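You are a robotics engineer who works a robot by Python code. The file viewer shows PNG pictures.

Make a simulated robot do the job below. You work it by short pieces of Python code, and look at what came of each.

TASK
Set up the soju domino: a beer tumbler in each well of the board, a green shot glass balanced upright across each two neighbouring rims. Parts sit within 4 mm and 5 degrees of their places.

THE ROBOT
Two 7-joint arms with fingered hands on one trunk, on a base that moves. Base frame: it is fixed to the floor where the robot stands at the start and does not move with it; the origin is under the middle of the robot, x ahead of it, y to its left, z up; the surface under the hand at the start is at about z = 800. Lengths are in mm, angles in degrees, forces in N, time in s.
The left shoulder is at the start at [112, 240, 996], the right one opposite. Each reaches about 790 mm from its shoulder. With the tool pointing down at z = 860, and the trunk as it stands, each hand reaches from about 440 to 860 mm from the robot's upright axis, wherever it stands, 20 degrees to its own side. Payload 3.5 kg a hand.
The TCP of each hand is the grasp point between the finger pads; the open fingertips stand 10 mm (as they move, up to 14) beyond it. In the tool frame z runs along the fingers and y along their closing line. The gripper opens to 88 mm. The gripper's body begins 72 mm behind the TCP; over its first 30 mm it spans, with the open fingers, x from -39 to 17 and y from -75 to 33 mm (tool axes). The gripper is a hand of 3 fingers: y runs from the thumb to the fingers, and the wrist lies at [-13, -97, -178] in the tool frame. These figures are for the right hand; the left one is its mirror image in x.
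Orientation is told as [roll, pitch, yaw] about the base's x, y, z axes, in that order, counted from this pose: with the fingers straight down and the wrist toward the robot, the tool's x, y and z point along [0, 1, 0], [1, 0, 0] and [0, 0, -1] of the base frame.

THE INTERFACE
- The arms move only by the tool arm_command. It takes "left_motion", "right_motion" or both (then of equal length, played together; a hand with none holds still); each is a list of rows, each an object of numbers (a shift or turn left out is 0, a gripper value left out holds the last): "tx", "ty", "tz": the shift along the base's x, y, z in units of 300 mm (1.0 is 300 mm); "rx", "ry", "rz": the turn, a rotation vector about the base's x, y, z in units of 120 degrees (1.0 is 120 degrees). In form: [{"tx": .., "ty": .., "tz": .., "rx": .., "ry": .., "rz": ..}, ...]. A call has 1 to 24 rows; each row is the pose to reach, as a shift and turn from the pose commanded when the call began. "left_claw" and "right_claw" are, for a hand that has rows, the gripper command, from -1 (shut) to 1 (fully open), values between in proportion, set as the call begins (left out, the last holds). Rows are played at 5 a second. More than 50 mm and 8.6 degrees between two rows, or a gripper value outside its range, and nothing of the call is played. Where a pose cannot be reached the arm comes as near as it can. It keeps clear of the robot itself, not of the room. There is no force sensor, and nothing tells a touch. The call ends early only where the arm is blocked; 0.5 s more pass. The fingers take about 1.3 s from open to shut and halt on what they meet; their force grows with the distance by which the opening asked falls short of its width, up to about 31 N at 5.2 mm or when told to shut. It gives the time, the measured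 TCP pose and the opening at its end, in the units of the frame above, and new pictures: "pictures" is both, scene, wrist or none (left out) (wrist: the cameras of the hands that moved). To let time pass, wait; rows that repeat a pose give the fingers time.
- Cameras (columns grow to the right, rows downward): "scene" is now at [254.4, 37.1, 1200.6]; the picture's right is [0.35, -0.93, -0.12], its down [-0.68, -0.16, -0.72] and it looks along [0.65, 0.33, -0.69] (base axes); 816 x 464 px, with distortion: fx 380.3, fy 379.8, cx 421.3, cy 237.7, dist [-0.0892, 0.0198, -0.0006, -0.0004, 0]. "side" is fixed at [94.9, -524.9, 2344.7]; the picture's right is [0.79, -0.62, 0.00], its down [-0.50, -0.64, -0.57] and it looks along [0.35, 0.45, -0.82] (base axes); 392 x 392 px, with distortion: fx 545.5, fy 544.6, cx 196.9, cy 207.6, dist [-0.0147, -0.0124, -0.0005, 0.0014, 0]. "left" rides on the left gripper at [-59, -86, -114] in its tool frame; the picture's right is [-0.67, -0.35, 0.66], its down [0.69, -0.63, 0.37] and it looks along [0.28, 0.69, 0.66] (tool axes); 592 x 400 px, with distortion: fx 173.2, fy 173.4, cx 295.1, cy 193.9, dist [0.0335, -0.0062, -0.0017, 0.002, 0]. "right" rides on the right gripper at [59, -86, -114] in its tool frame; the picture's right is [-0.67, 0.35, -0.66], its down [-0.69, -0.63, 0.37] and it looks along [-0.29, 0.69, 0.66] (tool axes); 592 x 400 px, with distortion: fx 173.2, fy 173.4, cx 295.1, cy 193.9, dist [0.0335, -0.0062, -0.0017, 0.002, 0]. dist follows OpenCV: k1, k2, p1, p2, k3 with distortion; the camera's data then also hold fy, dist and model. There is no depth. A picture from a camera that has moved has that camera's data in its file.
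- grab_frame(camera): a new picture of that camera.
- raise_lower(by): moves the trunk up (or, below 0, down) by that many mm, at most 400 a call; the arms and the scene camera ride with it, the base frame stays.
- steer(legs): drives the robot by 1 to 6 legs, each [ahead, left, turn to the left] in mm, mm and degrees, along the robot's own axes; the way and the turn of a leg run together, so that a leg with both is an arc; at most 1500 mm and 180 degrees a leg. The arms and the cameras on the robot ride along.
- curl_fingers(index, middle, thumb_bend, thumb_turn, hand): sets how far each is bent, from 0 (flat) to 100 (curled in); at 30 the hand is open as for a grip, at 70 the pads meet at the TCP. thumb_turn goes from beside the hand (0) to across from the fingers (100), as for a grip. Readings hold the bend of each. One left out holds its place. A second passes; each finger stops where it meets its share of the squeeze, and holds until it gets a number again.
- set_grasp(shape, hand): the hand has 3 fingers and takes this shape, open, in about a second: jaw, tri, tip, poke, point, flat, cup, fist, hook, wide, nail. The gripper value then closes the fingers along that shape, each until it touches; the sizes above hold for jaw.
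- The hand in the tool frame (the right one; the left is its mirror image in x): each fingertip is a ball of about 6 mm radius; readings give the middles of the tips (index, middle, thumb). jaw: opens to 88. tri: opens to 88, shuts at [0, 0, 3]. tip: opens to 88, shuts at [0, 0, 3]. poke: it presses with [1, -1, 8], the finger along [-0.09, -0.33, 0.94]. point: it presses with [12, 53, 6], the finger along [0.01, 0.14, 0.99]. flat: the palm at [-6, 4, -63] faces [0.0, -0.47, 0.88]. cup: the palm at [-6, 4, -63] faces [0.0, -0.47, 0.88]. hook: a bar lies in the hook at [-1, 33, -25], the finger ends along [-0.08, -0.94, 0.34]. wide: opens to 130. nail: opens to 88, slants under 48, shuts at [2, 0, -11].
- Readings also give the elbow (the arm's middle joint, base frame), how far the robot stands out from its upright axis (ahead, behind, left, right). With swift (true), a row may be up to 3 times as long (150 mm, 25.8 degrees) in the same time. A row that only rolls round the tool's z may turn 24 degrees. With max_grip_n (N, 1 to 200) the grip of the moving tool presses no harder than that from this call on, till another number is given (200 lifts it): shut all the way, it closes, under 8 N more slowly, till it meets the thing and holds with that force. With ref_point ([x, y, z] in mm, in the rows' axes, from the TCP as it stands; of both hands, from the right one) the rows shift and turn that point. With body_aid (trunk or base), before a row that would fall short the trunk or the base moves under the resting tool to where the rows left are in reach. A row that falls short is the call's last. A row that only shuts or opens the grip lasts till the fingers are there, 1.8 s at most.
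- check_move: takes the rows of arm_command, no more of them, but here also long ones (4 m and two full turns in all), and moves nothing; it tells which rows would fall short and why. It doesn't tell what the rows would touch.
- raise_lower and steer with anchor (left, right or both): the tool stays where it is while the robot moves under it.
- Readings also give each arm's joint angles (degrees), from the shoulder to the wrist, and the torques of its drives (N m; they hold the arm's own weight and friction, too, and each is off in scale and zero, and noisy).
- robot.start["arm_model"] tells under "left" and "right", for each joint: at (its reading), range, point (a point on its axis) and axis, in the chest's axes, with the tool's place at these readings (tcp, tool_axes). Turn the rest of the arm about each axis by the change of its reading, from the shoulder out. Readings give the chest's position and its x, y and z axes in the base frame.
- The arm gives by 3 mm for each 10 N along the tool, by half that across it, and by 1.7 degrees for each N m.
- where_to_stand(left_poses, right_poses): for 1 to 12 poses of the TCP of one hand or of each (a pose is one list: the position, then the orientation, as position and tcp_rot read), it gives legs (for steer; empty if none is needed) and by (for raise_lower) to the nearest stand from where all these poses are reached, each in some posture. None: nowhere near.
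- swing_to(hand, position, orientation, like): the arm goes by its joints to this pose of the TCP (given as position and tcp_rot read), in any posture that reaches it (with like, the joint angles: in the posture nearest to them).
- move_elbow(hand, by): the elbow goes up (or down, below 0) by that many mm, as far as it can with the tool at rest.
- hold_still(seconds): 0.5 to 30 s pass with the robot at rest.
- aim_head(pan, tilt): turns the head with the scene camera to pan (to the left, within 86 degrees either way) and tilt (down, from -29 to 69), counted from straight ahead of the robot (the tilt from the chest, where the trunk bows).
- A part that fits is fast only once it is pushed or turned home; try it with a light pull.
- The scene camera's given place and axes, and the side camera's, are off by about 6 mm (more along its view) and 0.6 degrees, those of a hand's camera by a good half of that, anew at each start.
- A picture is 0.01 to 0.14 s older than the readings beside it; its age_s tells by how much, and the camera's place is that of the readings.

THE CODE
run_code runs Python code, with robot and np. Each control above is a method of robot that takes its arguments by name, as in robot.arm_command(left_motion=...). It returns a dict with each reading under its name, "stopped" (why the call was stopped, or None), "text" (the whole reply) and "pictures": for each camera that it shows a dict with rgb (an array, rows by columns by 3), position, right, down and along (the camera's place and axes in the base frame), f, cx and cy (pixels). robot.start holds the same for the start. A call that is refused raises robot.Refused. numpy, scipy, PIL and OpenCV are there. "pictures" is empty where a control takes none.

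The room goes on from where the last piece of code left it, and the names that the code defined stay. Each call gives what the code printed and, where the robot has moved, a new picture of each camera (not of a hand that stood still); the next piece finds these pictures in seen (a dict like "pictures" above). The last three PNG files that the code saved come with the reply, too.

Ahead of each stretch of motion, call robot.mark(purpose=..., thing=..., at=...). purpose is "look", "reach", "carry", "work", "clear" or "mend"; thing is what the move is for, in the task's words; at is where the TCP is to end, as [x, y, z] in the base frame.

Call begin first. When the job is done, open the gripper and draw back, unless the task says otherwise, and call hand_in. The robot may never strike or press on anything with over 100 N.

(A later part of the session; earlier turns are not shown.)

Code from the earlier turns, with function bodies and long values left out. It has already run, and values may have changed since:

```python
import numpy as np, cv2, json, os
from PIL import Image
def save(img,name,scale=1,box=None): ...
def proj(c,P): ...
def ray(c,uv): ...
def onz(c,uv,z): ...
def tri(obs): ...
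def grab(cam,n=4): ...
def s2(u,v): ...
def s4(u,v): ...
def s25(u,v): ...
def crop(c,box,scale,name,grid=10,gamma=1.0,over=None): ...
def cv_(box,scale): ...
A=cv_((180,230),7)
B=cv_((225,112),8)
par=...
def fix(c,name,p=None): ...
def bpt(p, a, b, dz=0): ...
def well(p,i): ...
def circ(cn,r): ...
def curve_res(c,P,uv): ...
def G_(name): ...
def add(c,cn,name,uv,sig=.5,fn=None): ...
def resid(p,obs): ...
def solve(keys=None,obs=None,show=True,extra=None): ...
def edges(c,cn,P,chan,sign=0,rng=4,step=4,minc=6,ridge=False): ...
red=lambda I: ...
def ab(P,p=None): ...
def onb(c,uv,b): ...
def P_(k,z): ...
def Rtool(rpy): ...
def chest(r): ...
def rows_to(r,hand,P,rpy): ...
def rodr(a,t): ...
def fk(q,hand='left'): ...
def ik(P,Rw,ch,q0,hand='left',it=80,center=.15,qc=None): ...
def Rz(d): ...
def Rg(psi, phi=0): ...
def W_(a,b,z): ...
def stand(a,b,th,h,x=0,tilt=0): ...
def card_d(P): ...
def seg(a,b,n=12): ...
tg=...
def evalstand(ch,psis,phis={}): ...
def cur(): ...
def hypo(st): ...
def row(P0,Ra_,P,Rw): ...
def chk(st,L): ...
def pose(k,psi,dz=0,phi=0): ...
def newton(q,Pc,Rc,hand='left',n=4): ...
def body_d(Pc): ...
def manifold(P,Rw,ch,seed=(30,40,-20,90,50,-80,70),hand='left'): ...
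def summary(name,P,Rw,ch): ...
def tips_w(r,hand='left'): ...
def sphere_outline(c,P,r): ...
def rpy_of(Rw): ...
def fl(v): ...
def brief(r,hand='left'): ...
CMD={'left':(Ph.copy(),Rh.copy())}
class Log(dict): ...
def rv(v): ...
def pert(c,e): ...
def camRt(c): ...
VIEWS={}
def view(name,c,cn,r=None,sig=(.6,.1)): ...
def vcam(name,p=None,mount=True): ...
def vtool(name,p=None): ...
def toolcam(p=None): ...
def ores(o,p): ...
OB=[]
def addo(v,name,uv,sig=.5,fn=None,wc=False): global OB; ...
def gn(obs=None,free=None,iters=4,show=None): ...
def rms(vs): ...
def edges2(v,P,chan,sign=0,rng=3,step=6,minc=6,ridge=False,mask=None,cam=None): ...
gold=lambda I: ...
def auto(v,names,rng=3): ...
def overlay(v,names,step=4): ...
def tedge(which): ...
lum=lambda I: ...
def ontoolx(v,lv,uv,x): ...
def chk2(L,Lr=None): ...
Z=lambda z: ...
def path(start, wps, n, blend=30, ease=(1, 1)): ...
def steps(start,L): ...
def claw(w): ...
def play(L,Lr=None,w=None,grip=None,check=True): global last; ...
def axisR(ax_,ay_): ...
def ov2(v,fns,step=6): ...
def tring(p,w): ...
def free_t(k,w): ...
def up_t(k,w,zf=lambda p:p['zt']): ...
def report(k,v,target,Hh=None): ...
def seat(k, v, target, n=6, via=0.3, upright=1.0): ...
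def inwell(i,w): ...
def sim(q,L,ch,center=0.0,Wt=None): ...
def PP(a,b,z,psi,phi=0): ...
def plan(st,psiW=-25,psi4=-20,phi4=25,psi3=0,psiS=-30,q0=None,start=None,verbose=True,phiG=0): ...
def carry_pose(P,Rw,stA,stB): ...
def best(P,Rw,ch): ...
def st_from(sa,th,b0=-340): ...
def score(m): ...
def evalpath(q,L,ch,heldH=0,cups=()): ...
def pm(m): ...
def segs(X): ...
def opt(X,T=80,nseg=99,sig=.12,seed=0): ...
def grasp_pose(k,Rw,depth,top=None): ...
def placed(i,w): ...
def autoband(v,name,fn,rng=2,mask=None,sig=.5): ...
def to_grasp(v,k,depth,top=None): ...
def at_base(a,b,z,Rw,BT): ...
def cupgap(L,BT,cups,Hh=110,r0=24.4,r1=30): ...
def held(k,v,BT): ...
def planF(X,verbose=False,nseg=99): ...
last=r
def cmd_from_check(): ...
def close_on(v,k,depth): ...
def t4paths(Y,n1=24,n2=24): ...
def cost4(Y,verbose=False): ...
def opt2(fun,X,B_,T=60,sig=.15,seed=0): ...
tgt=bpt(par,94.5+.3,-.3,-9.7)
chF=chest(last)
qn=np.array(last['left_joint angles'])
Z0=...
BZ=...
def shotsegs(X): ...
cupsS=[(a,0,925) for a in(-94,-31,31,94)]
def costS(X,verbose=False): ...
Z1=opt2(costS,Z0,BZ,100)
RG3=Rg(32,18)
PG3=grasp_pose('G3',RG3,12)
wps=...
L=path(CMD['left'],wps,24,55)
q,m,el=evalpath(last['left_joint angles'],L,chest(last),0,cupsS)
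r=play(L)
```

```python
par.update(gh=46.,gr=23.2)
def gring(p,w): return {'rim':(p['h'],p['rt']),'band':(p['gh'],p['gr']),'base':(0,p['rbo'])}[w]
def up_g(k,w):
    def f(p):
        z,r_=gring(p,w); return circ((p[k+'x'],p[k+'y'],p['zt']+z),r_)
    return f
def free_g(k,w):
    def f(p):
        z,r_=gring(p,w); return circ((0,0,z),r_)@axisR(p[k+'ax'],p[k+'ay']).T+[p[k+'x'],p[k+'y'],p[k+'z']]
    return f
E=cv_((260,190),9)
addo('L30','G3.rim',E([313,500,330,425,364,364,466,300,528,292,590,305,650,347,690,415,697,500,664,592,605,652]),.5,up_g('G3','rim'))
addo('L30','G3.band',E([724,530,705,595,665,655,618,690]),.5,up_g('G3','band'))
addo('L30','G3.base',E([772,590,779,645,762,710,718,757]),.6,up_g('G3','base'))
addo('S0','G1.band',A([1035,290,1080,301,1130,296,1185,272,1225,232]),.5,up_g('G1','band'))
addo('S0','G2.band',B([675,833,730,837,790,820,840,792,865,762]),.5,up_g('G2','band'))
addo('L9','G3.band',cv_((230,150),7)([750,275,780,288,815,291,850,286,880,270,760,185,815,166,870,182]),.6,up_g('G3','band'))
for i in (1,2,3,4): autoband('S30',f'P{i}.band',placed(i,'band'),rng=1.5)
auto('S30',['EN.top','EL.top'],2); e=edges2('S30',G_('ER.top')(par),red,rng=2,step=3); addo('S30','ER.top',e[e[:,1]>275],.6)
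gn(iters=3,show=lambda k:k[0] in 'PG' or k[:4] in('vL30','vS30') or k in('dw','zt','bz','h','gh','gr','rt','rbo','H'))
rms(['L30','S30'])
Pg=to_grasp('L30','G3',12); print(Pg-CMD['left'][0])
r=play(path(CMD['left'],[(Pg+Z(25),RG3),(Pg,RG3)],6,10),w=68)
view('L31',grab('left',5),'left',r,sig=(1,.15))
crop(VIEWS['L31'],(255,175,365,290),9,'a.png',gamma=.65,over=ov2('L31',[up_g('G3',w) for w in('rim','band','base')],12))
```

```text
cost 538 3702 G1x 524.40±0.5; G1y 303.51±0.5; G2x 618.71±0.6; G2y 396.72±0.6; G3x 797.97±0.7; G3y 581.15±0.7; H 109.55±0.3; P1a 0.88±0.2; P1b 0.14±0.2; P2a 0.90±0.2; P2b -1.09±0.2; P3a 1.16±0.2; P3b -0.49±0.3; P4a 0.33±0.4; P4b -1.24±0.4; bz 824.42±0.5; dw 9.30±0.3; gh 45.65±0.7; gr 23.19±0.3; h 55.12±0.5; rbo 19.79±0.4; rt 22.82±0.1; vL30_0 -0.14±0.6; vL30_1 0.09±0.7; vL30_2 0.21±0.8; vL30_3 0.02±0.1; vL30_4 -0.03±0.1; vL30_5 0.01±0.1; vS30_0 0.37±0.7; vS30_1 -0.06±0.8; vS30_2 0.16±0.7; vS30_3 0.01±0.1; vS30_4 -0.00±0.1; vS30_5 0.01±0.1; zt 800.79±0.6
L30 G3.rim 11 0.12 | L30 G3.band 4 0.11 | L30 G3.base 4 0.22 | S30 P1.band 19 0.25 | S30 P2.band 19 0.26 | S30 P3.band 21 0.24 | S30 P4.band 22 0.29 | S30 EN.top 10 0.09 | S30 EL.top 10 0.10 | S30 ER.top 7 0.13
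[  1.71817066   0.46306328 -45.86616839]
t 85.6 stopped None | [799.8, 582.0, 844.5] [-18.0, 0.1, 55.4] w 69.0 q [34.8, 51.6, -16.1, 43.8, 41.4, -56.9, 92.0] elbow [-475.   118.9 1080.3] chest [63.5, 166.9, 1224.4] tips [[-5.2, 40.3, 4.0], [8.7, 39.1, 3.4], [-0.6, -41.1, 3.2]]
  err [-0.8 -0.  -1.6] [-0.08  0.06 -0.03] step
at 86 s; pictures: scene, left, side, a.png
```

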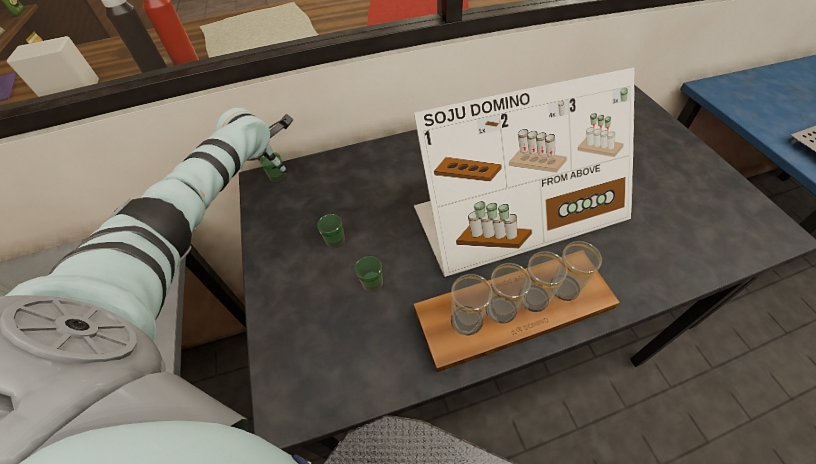

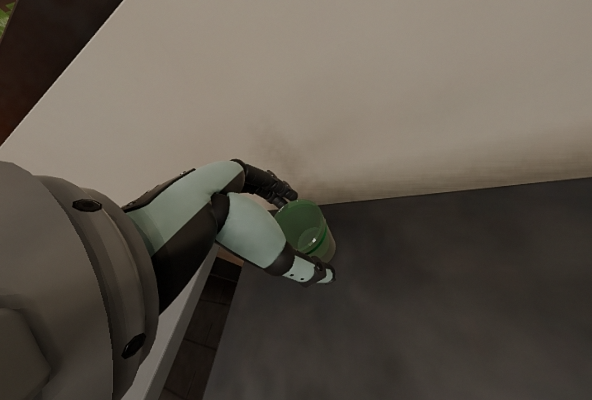

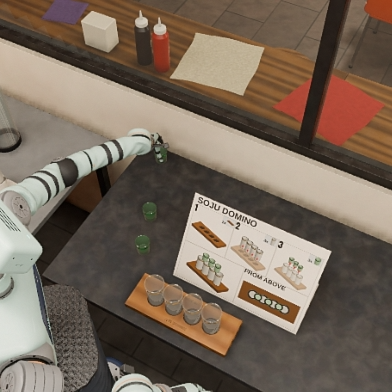

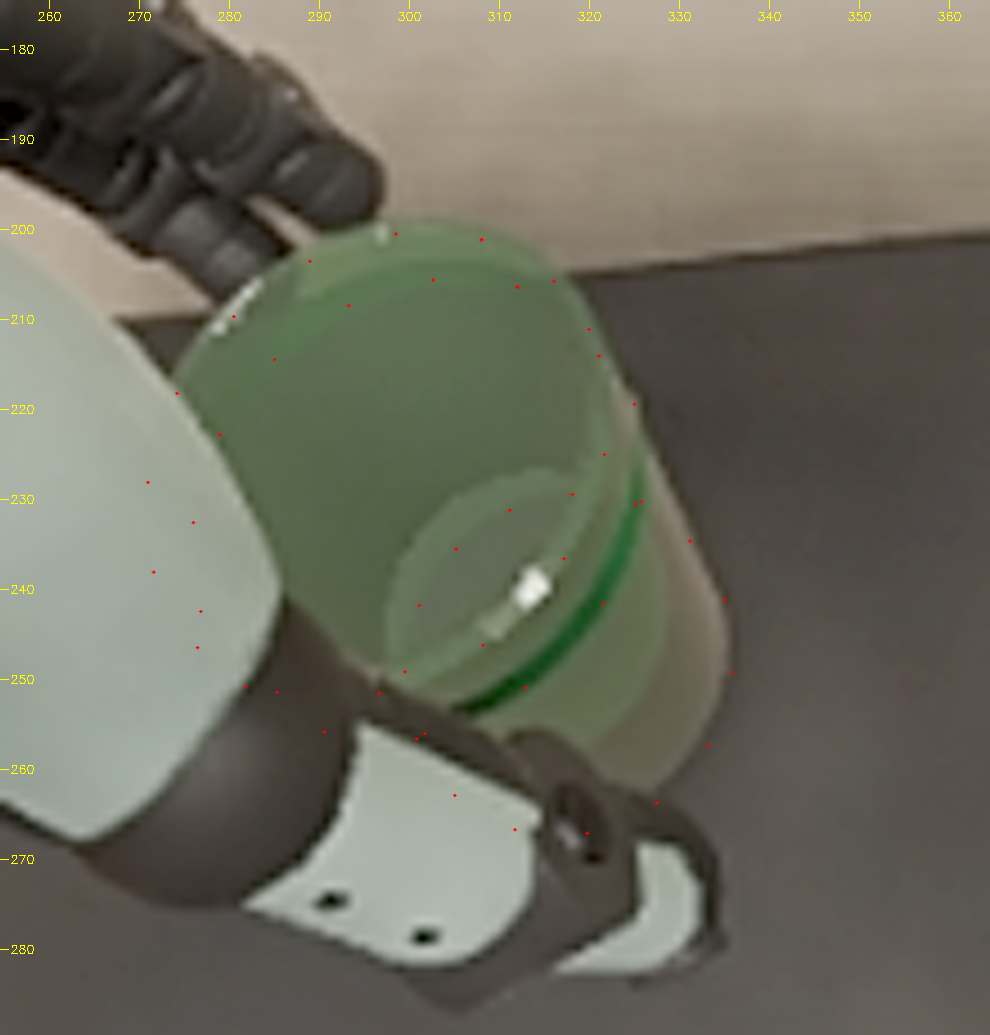

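```python
E=cv_((255,175),9)
addo('L31','G3.rim',E([185,375,232,310,305,256,383,232,440,228,485,238,550,280,592,350,598,450,568,535,533,585,480,638,410,675]),.6,up_g('G3','rim'))
addo('L31','G3.band',E([640,480,628,540,596,605,555,655,515,688,465,710]),.5,up_g('G3','band'))
addo('L31','G3.base',E([722,600,731,660,718,720,690,760,660,790]),.6,up_g('G3','base'))
gn(iters=2,show=lambda k:k[:2]=='G3' or k[:4] in('vL31',) or k in('dw','zt','bz','h','gh','gr','rt','rbo','H')); rms(['L31'])
P,R=vtool('L31'); BT=(np.array([par['G3x'],par['G3y'],par['zt']])-P)@R; print('base in tool',BT.round(1))
r=close_on('L31','G3',12); print(r['left_bend'])
view('L32',grab('left',5),'left',r,sig=(1,.15))
crop(VIEWS['L32'],(255,175,365,290),8,'a.png',gamma=.65,over=[(proj(vcam('L31'),up_g('G3',w)(par))[::12],(255,0,0)) for w in('rim','band','base')])
```

```text
cost 540 3726 G3x 798.06±0.6; G3y 581.25±0.6; H 109.57±0.3; bz 824.43±0.5; dw 9.30±0.3; gh 45.63±0.6; gr 23.24±0.3; h 55.12±0.5; rbo 19.84±0.3; rt 22.79±0.1; vL31_0 0.24±0.6; vL31_1 0.25±0.6; vL31_2 -0.26±0.8; vL31_3 -0.02±0.1; vL31_4 0.00±0.1; vL31_5 0.01±0.1; zt 800.78±0.6
L31 G3.rim 13 0.16 | L31 G3.band 6 0.18 | L31 G3.base 5 0.20
base in tool [14.8 -0.6 42.8]
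offset [0.2 0.4 1. ]
t 87.3 stopped None | [799.7, 582.2, 844.8] [-18.0, 0.0, 55.4] w 41.0 q [34.8, 51.7, -16.1, 43.8, 41.4, -57.0, 92.1] elbow [-475.   118.9 1080.3] chest [63.4, 166.9, 1224.4] tips [[-5.4, 23.9, 4.1], [9.0, 24.3, 3.1], [-0.1, -30.1, 2.9]]
  err [-0.9  0.2 -1.3] [ 0.    0.   -0.03] step 
[53.0, 53.0, 49.0, 100.0]
at 87 s; pictures: scene, left, side, a.png
```

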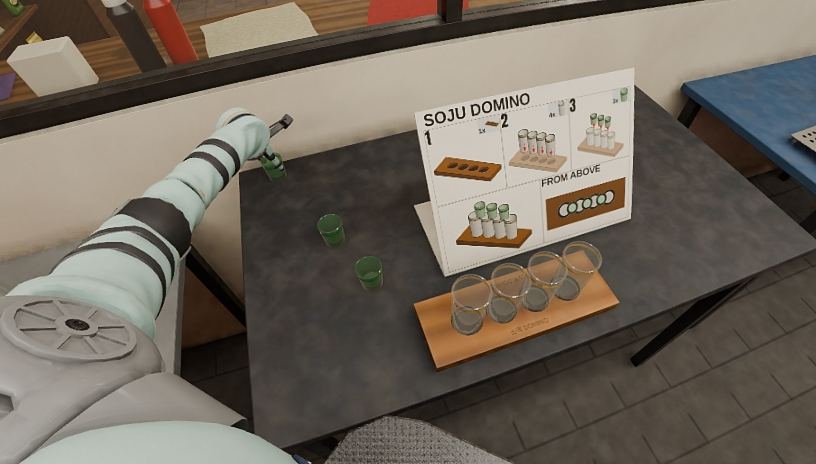

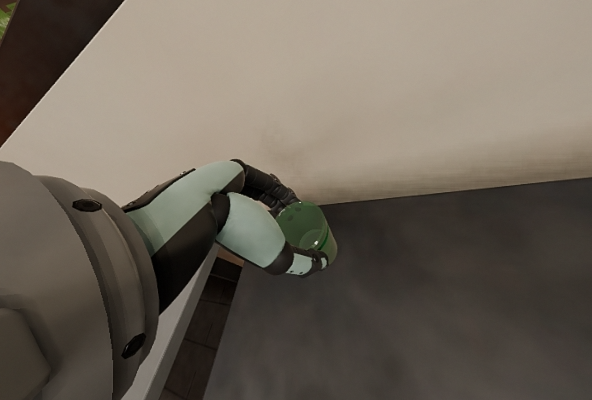

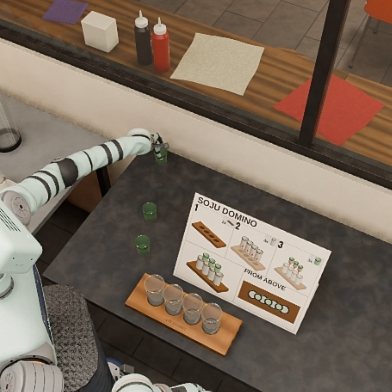

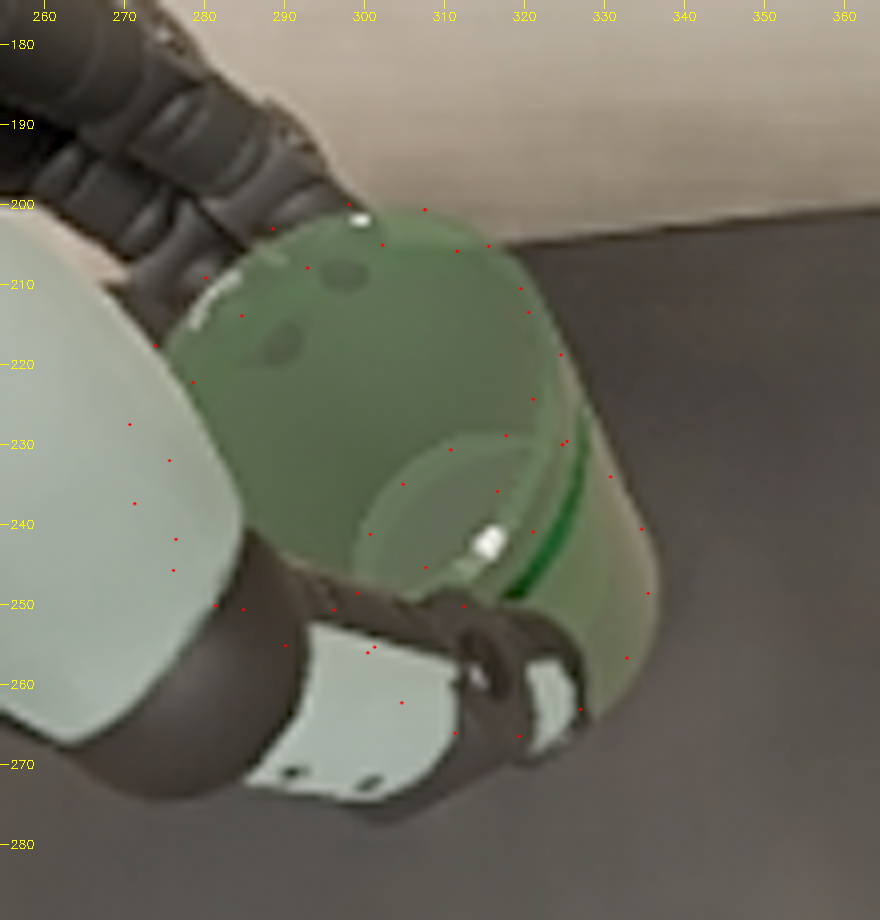

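```python
BT=BT+[-.3,-2.6,0]
Rp=Rg(-26,18); zr=par['bz']-par['dw']+par['H']; print(zr)
wps=[(CMD['left'][0]+Z(80),RG3),PP(-197,193,1000,-18,18),PP(-90,88,1010,-26,18),at_base(63.5,2,968,Rp,BT),at_base(63.5,-.5,zr+14,Rp,BT)]
L=path(CMD['left'],wps,24,55); print(steps(CMD['left'],L)); q,m,el=evalpath(last['left_joint angles'],L,chest(last),46,cupsS); print(q.round(),el,pm(m))
cupsR=[(a,0,925.5,30) for a in(-94,-31,31,94)]
print(cupgap(L[:-4],BT,cupsR,55,20,24),cupgap(L,BT,[(*tg['G2'][:2],856,24),(*tg['G1'][:2],856,24)],55,20,24))
robot.mark(purpose='carry',thing='green shot glass',at=fl(at_base(63.5,-.5,zr,Rp,BT)[0]))
assert m['hand']>25 and m['mg']>15
r=play(L)
view('L33',grab('left',5),'left',r,sig=(1,.15)); view('S33',grab('scene',4),'scene',sig=(1,.12)); held('K3','L33',BT)
crop(VIEWS['L33'],(245,175,395,335),8,'a.png',gamma=.75,over=ov2('L33',[free_g('K3',w) for w in('band','base')]+[placed(i,'band') for i in(2,3,4)],15))
```

```text
924.7018577980651
(np.float64(45.42023899391665), np.float64(6.242711975807708))
[  55.   19.  -51.  105.   58. -118.  132.] [-281.   68. 1060.] mg=38 j=7 j4=26 j2=40 err=0 elz=1060 card=164 body=77 hand=32 wall=30 cup=116
40.7 69.1
t 93.1 stopped None | [514.8, -19.7, 983.9] [-17.8, 0.3, -2.5] w 38.7 q [55.5, 19.8, -51.8, 106.2, 59.2, -119.4, 133.8] elbow [-277.8   72.9 1061.9] chest [63.3, 164.6, 1224.6] tips [[-4.7, 24.4, 2.9], [10.6, 23.1, 2.7], [-1.6, -28.7, 2.3]]
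  err [-0.1 -0.7  0. ] [0.21 0.29 0.09] step
at 93 s; pictures: scene, left, side, a.png
```

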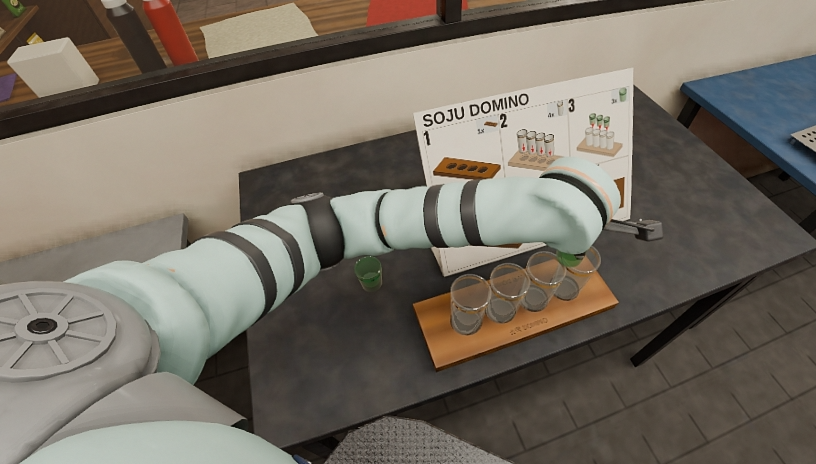

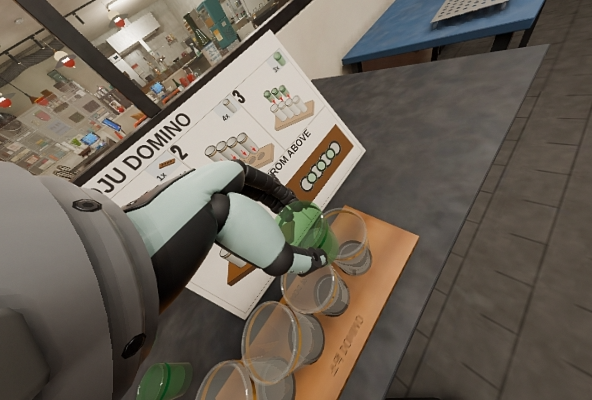

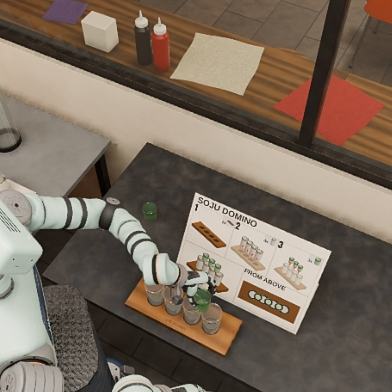

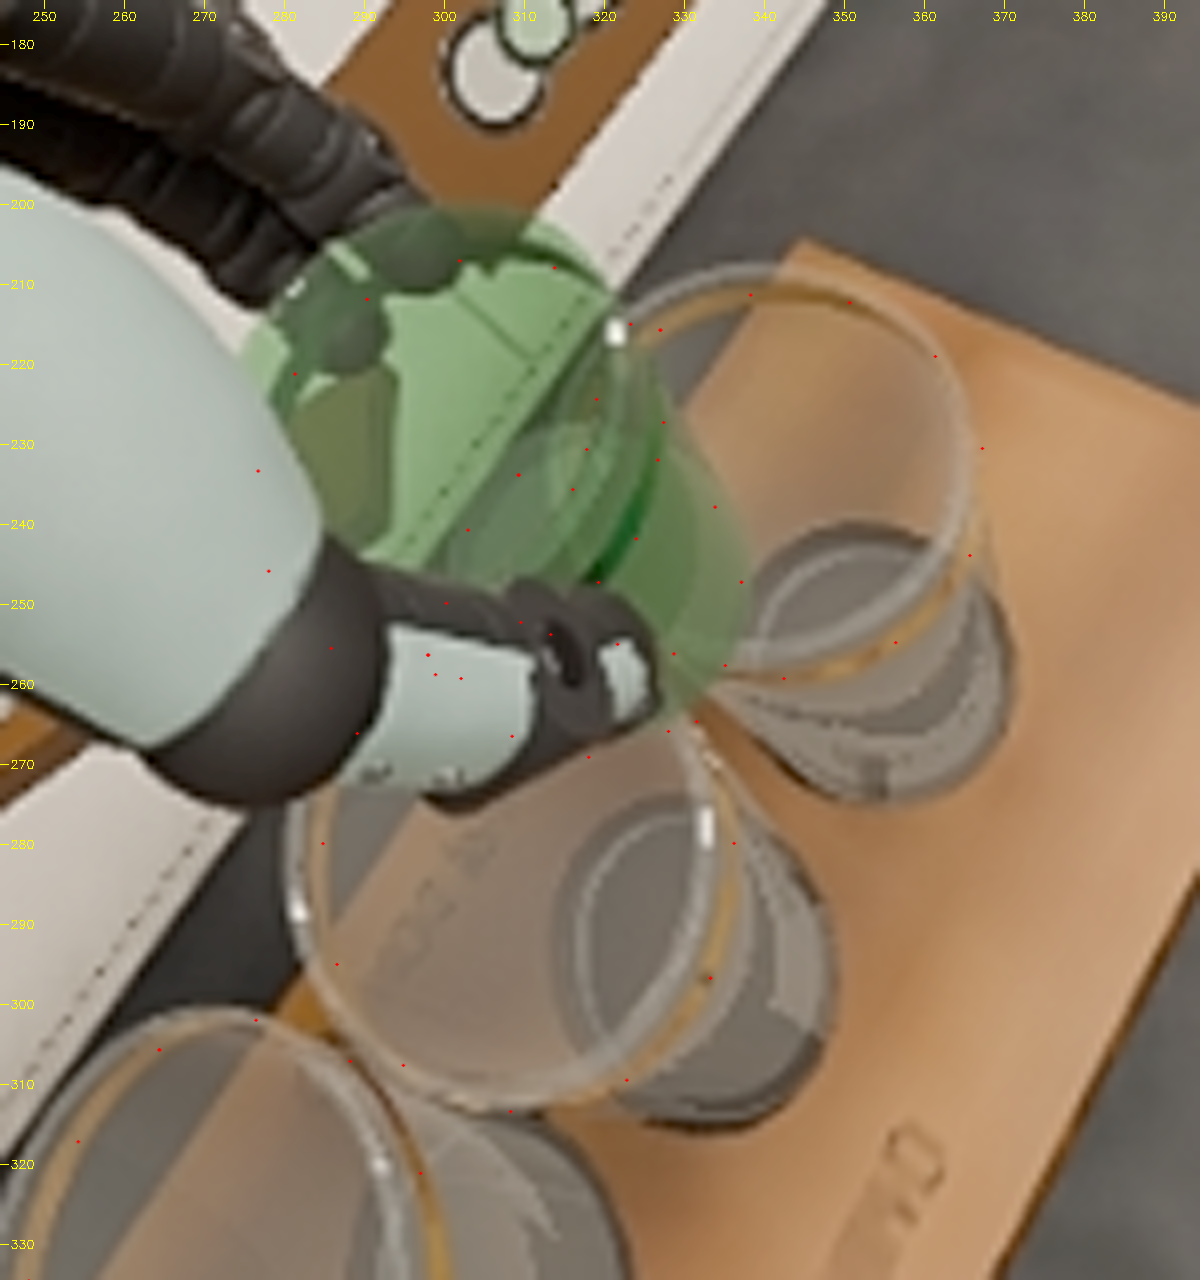

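```python
view('D33',grab('side',6),'side',sig=(.1,.01)); view('R33',grab('right',6),'right',sig=(2,.3))
crop(VIEWS['L33'],(268,192,348,272),13,'a.png',gamma=.8)
a=crop(VIEWS['S33'],(545,230,605,285),12,None,gamma=.8,over=ov2('S33',[free_g('K3',w) for w in('base',)],20))
b=crop(VIEWS['D33'],(182,278,222,318),16.5,None,gamma=.8,over=ov2('D33',[free_g('K3',w) for w in('rim','base')],20))
Image.fromarray(np.hstack([a,b])).save('b.png')
crop(VIEWS['R33'],(0,0,220,190),5,'c.png',gamma=.7,over=ov2('R33',[free_g('K3',w) for w in('rim','base')],15),grid=20)
```

```text
at 93 s; pictures: a.png, b.png, c.png
```

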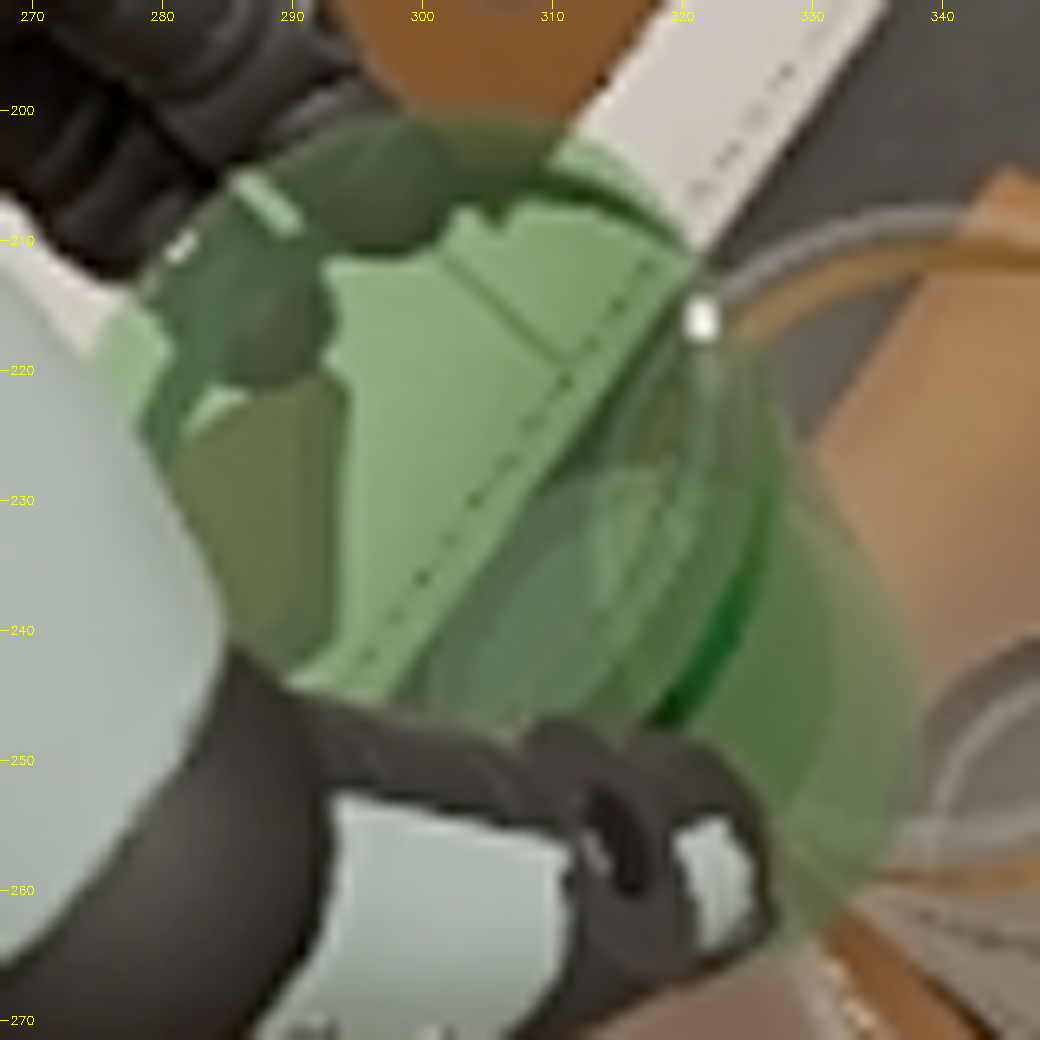

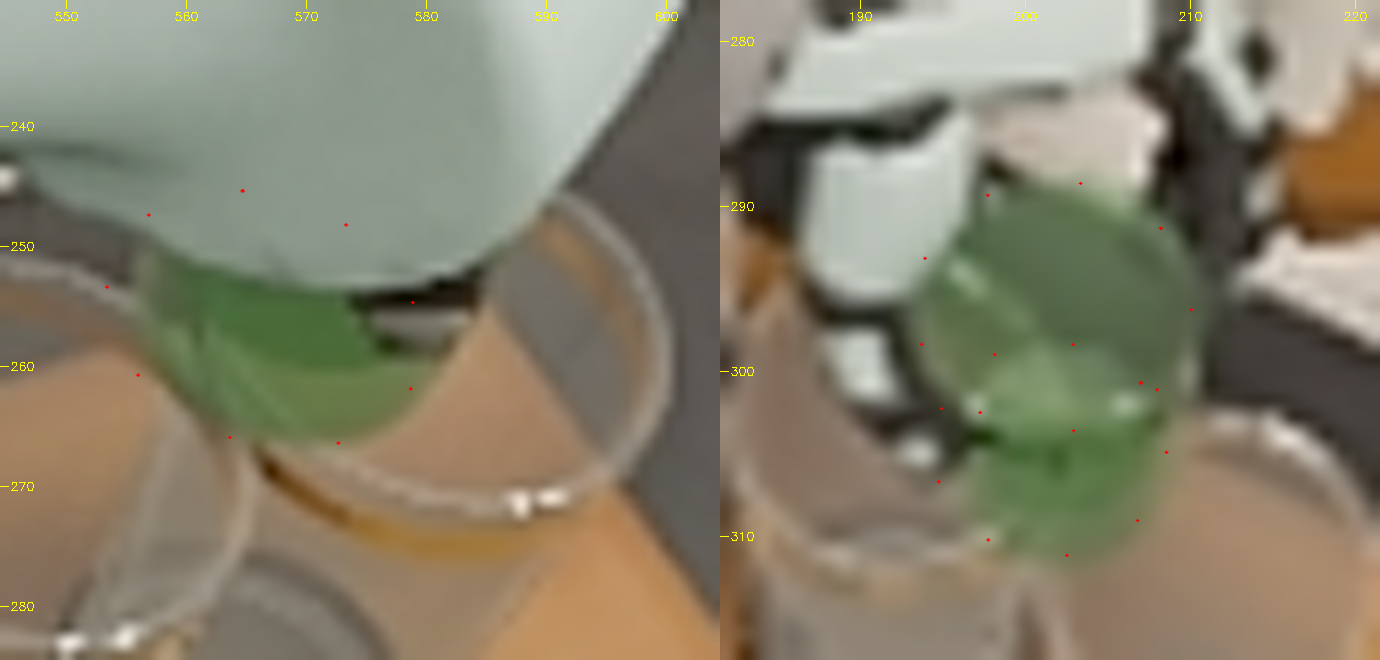

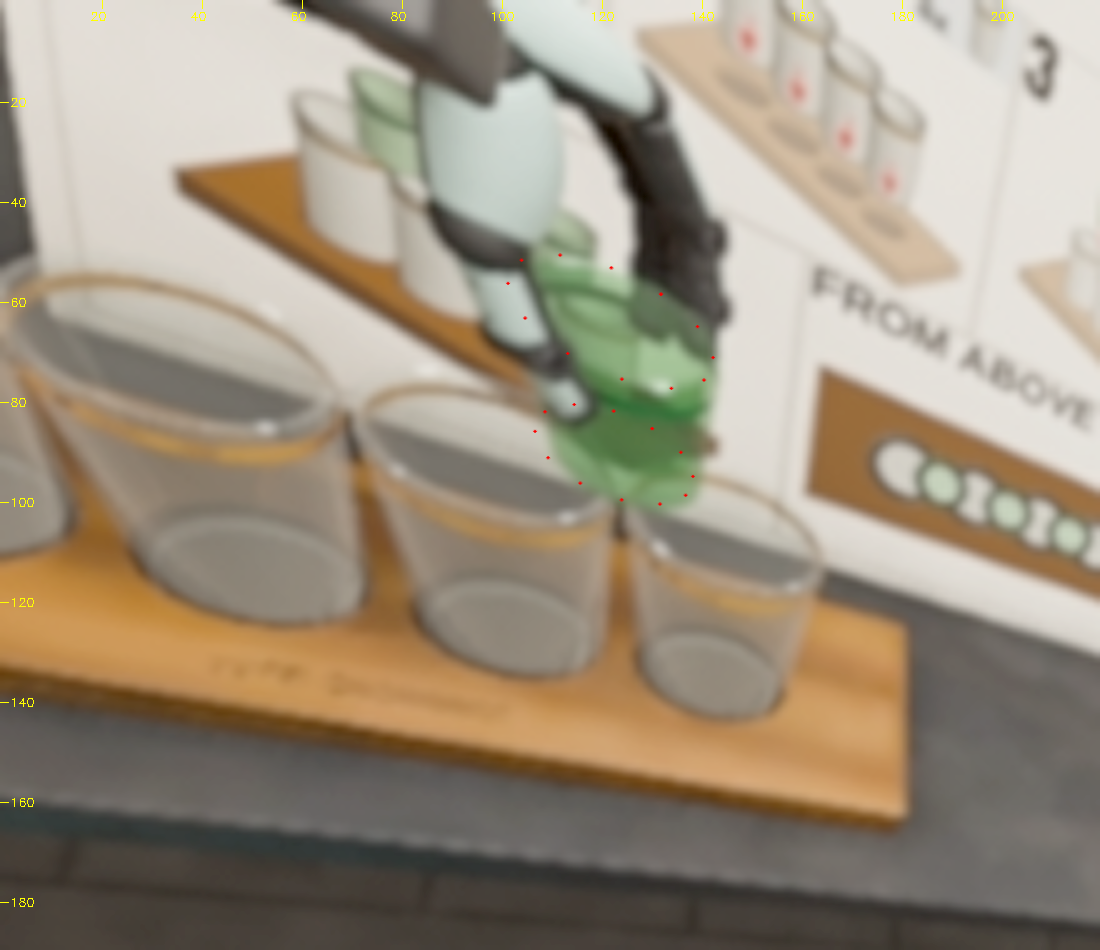

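```python
E=cv_((268,192),13); Fb=cv_((545,230),12); Rr_=cv_((0,0),5); E8=cv_((245,175),8)
addo('L33','K3.band',E([160,420,190,365,530,183,590,196,640,218,768,490,750,565,715,645,672,712]),.5,free_g('K3','band'))
addo('L33','K3.base',E([905,645,925,720,918,800,890,865,845,920,795,955]),.6,free_g('K3','base'))
addo('L33','K3.rim',E([182,247,705,400,690,520,655,605,600,690]),.7,free_g('K3','rim'))
addo('S33','K3.base',Fb([135,300,160,355,210,410,270,440,330,446,385,432,420,395]),.6,free_g('K3','base'))
addo('R33','K3.band',Rr_([600,390,640,407,680,413,565,281,610,287]),.8,free_g('K3','band'))
addo('R33','K3.base',Rr_([565,468,600,492,640,505,675,506]),.8,free_g('K3','base'))
addo('L33','P4.band',E8([665,328,720,300,780,291,835,297,940,595,895,642,840,670,780,681]),.5,placed(4,'band'))
addo('L33','P3.band',E8([322,810,318,870,728,830,726,910,706,980,670,1040,620,1085]),.5,placed(3,'band'))
addo('L33','P2.band',E8([30,1240,78,1140,150,1055,370,1085,415,1170,435,1250]),.5,placed(2,'band'))
addo('S33','P4.band',Fb([270,468,320,510,390,537,460,546,520,540,550,235,600,280]),.5,placed(4,'band'))
for it,rng in enumerate([4,1.5]):
    auto('L33',['EN.top'],rng); auto('S33',['EN.top','EL.top'],rng); auto('R33',['EN.top','ER.top'],rng)
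    e=edges2('L33',G_('ER.top')(par),red,rng=rng,step=3); addo('L33','ER.top',e[e[:,0]>368],.6)
    for i in (1,2): autoband('S33',f'P{i}.band',placed(i,'band'),rng=1.5)
    for i in (2,3): autoband('R33',f'P{i}.band',placed(i,'band'),rng=min(rng,2.5),sig=.8)
    gn(obs=[o for o in OB if o['v'] in('L33','S33','R33','S30')],free=lambda k:k[:4] in('vL33','vS33','vR33','vS30') or k[:2] in('K3','P4'),iters=6,show=(lambda k:True) if it else None)
rms(['L33','S33','R33'])
def spot(i):
    a=(i-2)*par['pitch']; da=(par[f'P{i}a']+par[f'P{i+1}a'])/2; db=(par[f'P{i}b']+par[f'P{i+1}b'])/2
    return bpt(par,a+.6*da,.6*db,par['H']-par['dw'])
report('K3','L33',spot(3),par['h'])
crop(VIEWS['L33'],(268,192,348,272),10,'a.png',gamma=.8,over=ov2('L33',[free_g('K3',w) for w in('rim','band','base')],6))
```

```text
cost 48 303 K3ax -2.91±0.7; K3ay 0.24±0.5; K3x 511.20±0.5; K3y -21.15±0.4; K3z 941.09±0.7; P4a 0.46±0.3; P4b -1.23±0.2; vL33_0 0.25±0.4; vL33_1 -0.56±0.5; vL33_2 -0.24±0.4; vL33_3 -0.04±0.1; vL33_4 0.05±0.1; vL33_5 -0.02±0.1; vR33_0 -0.85±1.4; vR33_1 -0.30±1.4; vR33_2 0.57±1.2; vR33_3 0.05±0.2; vR33_4 -0.03±0.2; vR33_5 0.11±0.2; vS30_0 0.36±0.7; vS30_1 -0.07±0.7; vS30_2 0.06±0.6; vS30_3 0.01±0.1; vS30_4 -0.00±0.1; vS30_5 0.01±0.1; vS33_0 0.17±0.8; vS33_1 -0.11±0.7; vS33_2 0.08±0.7; vS33_3 -0.00±0.1; vS33_4 0.01±0.1; vS33_5 -0.01±0.1
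L33 K3.band 9 0.33 | L33 K3.base 6 0.35 | L33 K3.rim 5 0.70 | S33 K3.base 7 0.47 | R33 K3.band 5 0.68 | R33 K3.base 4 0.17 | L33 P4.band 8 0.28 | L33 P3.band 7 0.18 | L33 P2.band 6 0.27 | S33 P4.band 7 0.18 | L33 EN.top 6 0.11 | S33 EN.top 10 0.07 | S33 EL.top 10 0.10 | R33 EN.top 7 0.18 | R33 ER.top 10 0.11 | L33 ER.top 8 0.05 | S33 P1.band 20 0.18 | S33 P2.band 21 0.25 | R33 P2.band 21 0.14 | R33 P3.band 18 0.25
tool [515.  -19.6 984.6] base [511.2 -21.2 941.1] in tool [11.7 -3.5 41.9] top in tool [ -2.5  -3.6 -11.3] lean -2.91 0.24 target-base [  0.4   2.9 -16.4] sig [np.float64(0.5), np.float64(0.4), np.float64(0.7), np.float64(0.7), np.float64(0.5)]
at 93 s; pictures: a.png
```

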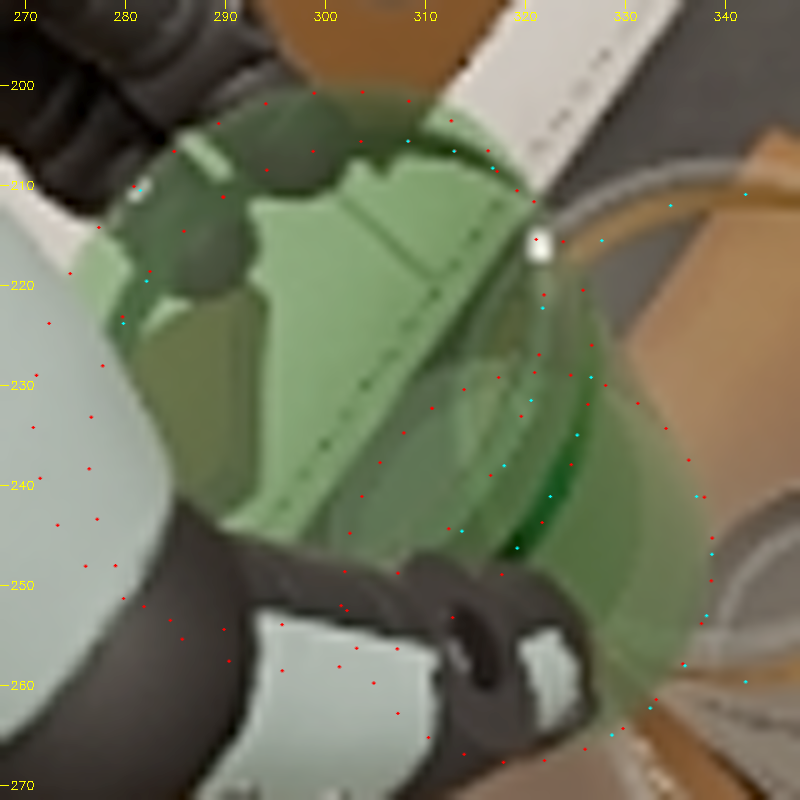

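```python
par['K3z']-=0.6
L=seat('K3','L33',spot(3)-Z(.5),n=8,via=.3); print([ (p-L[-1][0]).round(1).tolist() for p,_ in L])
r=play(L)
view('L34',grab('left',5),'left',r,sig=(1,.15)); view('S34',grab('scene',4),'scene',sig=(1,.12)); view('R34',grab('right',6),'right',sig=(2,.3))
def onrims(i,w):
    def f(p):
        z,r_=gring(p,w); return circ(spot(i)+[0,0,z],r_)
    return f
crop(VIEWS['L34'],(255,180,385,320),8,'a.png',gamma=.75,over=ov2('L34',[onrims(3,w) for w in('band','base')]+[placed(i,'band') for i in(3,4)],12))
for i in range(6): par[f'vR34_{i}']=par[f'vR33_{i}']
crop(VIEWS['R34'],(60,30,180,150),8,'b.png',gamma=.8,over=ov2('R34',[onrims(3,w) for w in('band','base')]+[placed(i,'band') for i in(3,4)],15))
```

```text
[[-0.2, -0.6, 15.9], [-0.2, -0.4, 14.8], [-0.1, -0.3, 13.4], [-0.0, -0.1, 11.8], [-0.0, -0.0, 8.5], [0.0, 0.0, 4.1], [0.0, 0.0, 0.9], [0.0, 0.0, 0.0]]
t 95.0 stopped None | [515.1, -19.7, 968.7] [-15.2, 0.1, -2.6] w 38.7 q [55.4, 18.9, -53.3, 103.9, 58.5, -119.5, 132.9] elbow [-279.5   68.3 1059.6] chest [62.9, 164.8, 1224.7] tips [[-4.7, 24.4, 2.9], [10.6, 23.1, 2.7], [-1.6, -28.7, 2.3]]
  err [-0.  -1.4  1.1] [-0.11  0.22 -0.01] step
at 95 s; pictures: scene, left, side, a.png, b.png
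```

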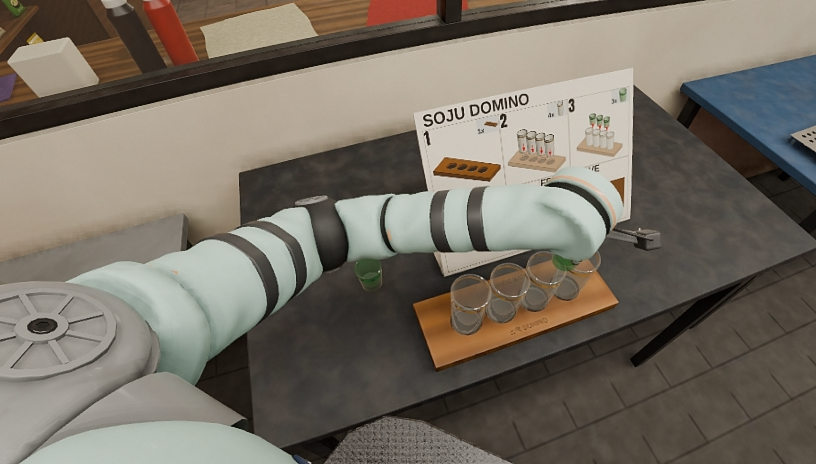

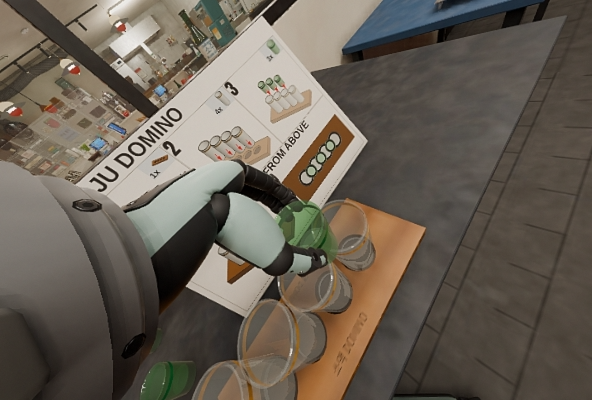

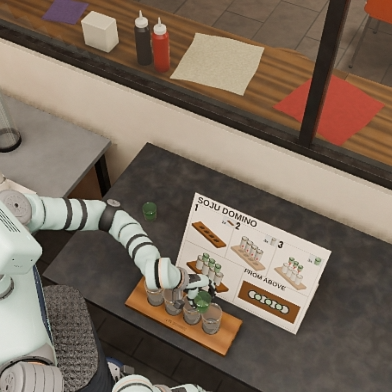

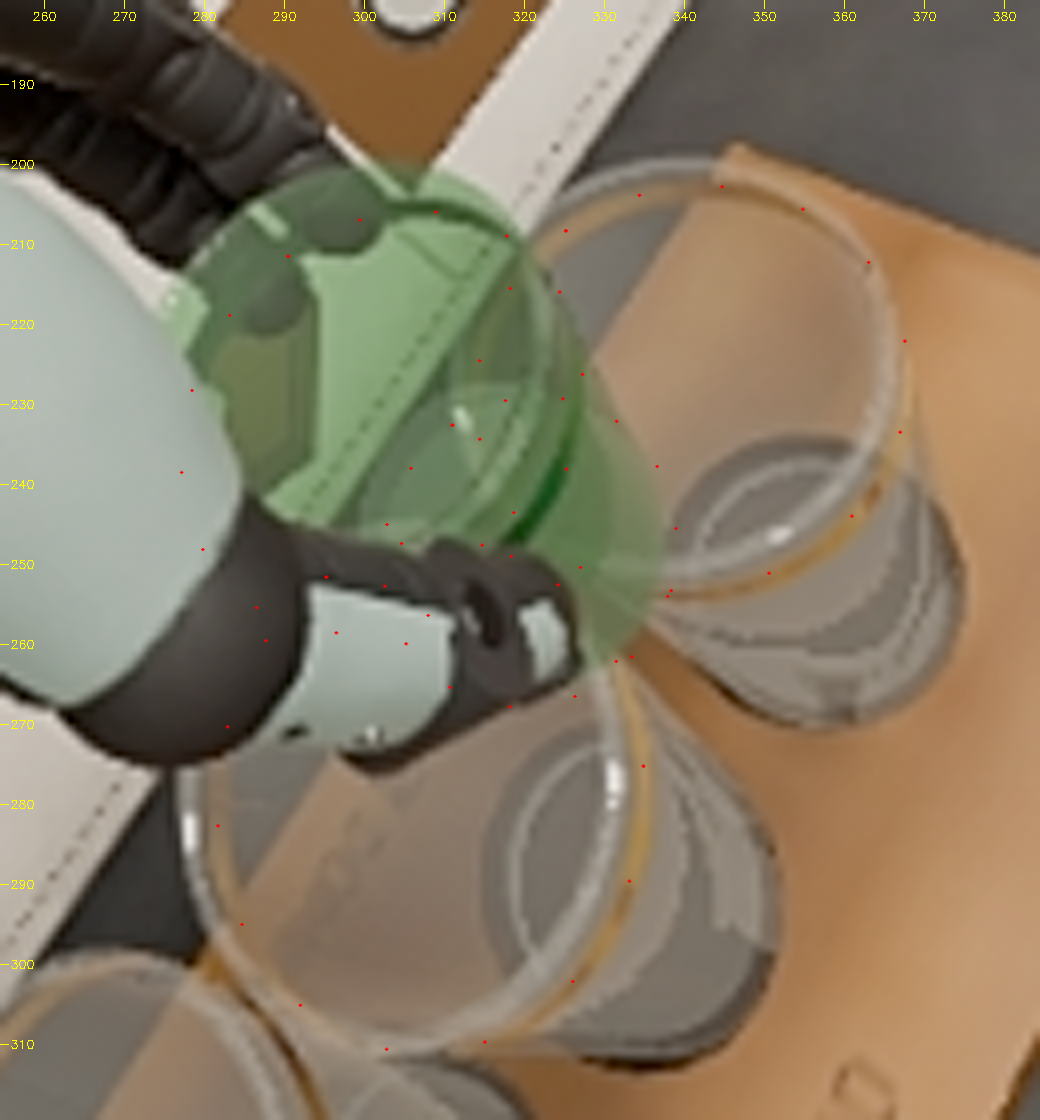

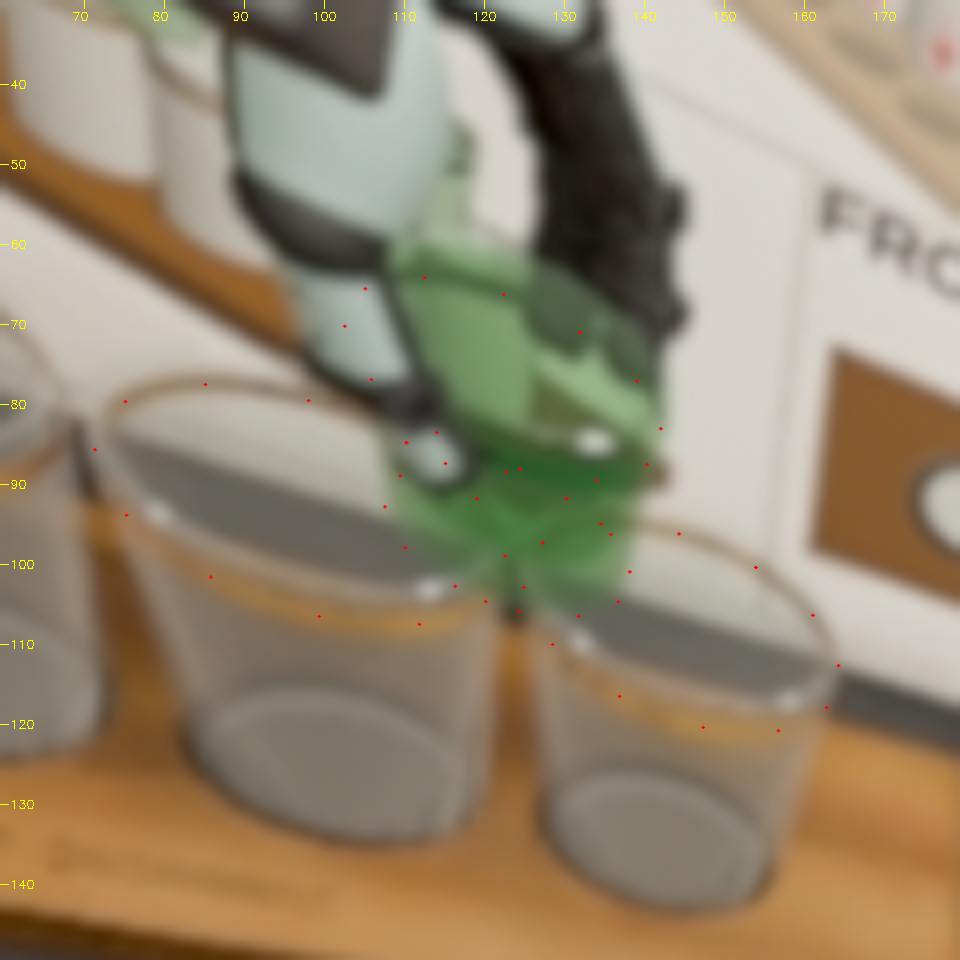

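```python
E=cv_((255,180),8); Rr_=cv_((60,30),8)
held('K3b','L34',[11.7,-3.5,42.5])
addo('L34','K3b.band',E([205,350,225,315,400,204,440,207,475,217,505,233,573,430,562,472,541,510,517,538]),.5,free_g('K3b','band'))
addo('L34','K3b.base',E([652,490,664,535,660,580,643,622,615,655,590,675]),.6,free_g('K3b','base'))
addo('L34','P4.band',E([545,245,585,215,640,193,700,186,895,460,872,497,835,537,770,577,700,596]),.5,placed(4,'band'))
addo('L34','P3.band',E([217,800,222,865,628,700,641,770,638,840,613,925,573,980,510,1033]),.5,placed(3,'band'))
addo('R34','K3b.band',Rr_([490,452,550,472,600,477,640,468,425,270,470,280,510,294]),.8,free_g('K3b','band'))
addo('R34','K3b.base',Rr_([395,510,430,555,480,588,540,610,590,612,620,590]),.9,free_g('K3b','base'))
addo('R34','P4.band',Rr_([660,530,730,555,790,595,640,705,710,730,770,735]),.8,placed(4,'band'))
for it,rng in enumerate([3,1.5]):
    auto('L34',['EN.top'],rng); auto('R34',['EN.top','ER.top'],rng)
    e=edges2('L34',G_('ER.top')(par),red,rng=rng,step=3); addo('L34','ER.top',e[e[:,0]>370],.6)
    for i in (2,3): autoband('R34',f'P{i}.band',placed(i,'band'),rng=min(rng,2.5),sig=.8)
    gn(obs=[o for o in OB if o['v'] in('L34','R34')],free=lambda k:k[:4] in('vL34','vR34') or k[:3]=='K3b',iters=6,show=(lambda k:k[0]=='K') if it else None)
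rms(['L34','R34']); report('K3b','L34',spot(3),par['h']); print(last['left_joint torques'])
```

```text
cost 16 122 K3bax 1.11±0.8; K3bay -0.65±0.6; K3bx 513.44±0.5; K3by -17.72±0.5; K3bz 924.65±0.8
L34 K3b.band 10 0.25 | L34 K3b.base 6 0.31 | L34 P4.band 9 0.40 | L34 P3.band 8 0.16 | R34 K3b.band 7 0.34 | R34 K3b.base 6 0.56 | R34 P4.band 6 0.26 | L34 EN.top 6 0.08 | R34 EN.top 7 0.17 | R34 ER.top 10 0.07 | L34 ER.top 9 0.12 | R34 P2.band 21 0.12 | R34 P3.band 17 0.26
tool [515.4 -18.9 969.5] base [513.4 -17.7 924.7] in tool [12.9 -1.9 43. ] top in tool [-2.7 -2.6 -9.9] lean 1.11 -0.65 target-base [-1.8 -0.6  0. ] sig [np.float64(0.5), np.float64(0.5), np.float64(0.8), np.float64(0.8), np.float64(0.6)]
[11.02, 0.47, 3.86, 3.48, -0.11, -0.03, 0.12]
at 95 s; pictures: none, as the robot has not moved
```

```python
robot.mark(purpose='clear',thing='green shot glass',at=fl(CMD['left'][0]))
r=play([CMD['left']],w=68,check=False)
view('L35',grab('left',5),'left',r,sig=(1,.15))
crop(VIEWS['L35'],(255,180,385,320),7,'a.png',gamma=.75,over=ov2('L35',[onrims(3,w) for w in('band','base')]+[placed(i,'band') for i in(3,4)],12))
RG2=Rg(10,12); PG2=grasp_pose('G2',RG2,12)
wps=[(CMD['left'][0]+Z(55),CMD['left'][1]),PP(-92,80,1003,-22,13),PP(-192,156,950,-15,12),(PG2+Z(70)+W_(15,-20,0)-W_(0,0,0),RG2),(PG2+Z(45),RG2)]
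L=path(CMD['left'],wps,21,50); print(steps(CMD['left'],L)); q,m,el=evalpath(last['left_joint angles'],L,chest(last),0,cupsS); print(q.round(),el,pm(m))
print(ab(np.array([P for P,R in L])))
```

```text
t 96.3 stopped None | [514.6, -18.7, 967.9] [-15.3, 0.2, -2.6] w 67.4 q [55.3, 19.0, -53.3, 104.1, 58.4, -119.5, 133.0] elbow [-278.5   70.1 1058.5] chest [63.2, 164.7, 1224.6] tips [[-4.6, 39.6, 3.0], [10.6, 39.2, 3.0], [0.5, -41.1, 2.5]]
  err [-0.5 -0.4  0.3] [-0.2   0.32 -0.  ] step 
(np.float64(34.24330211834075), np.float64(6.607468142081067))
[ 11.  62. -22. 114.  51. -94. 123.] [-579.   73. 1078.] mg=30 j=6 j4=28 j2=43 err=0 elz=1059 card=162 body=77 hand=37 wall=262 cup=111
[[  64.9    2.7  969.4]
 [  64.9    2.7  977.2]
 [  64.9    2.7  992.7]
 [  61.4    4.4 1011.5]
 [  44.6   12.6 1019.9]
 [  15.3   27.1 1016.4]
 [ -15.2   42.2 1012.6]
 [ -45.8   57.2 1008.8]
 [ -75.4   72.9 1003.5]
 [-103.3   89.9  995. ]
 [-129.3  108.3  983.2]
 [-154.4  127.4  969.9]
 [-178.5  147.3  957.3]
 [-200.2  168.9  946.1]
 [-219.6  192.2  936.4]
 [-237.3  215.5  927.6]
 [-252.8  235.9  919.7]
 [-263.7  250.3  908.7]
 [-270.1  258.9  898.3]
 [-273.3  263.1  893. ]
 [-274.   264.   891.9]]
at 96 s; pictures: scene, left, side, a.png
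```

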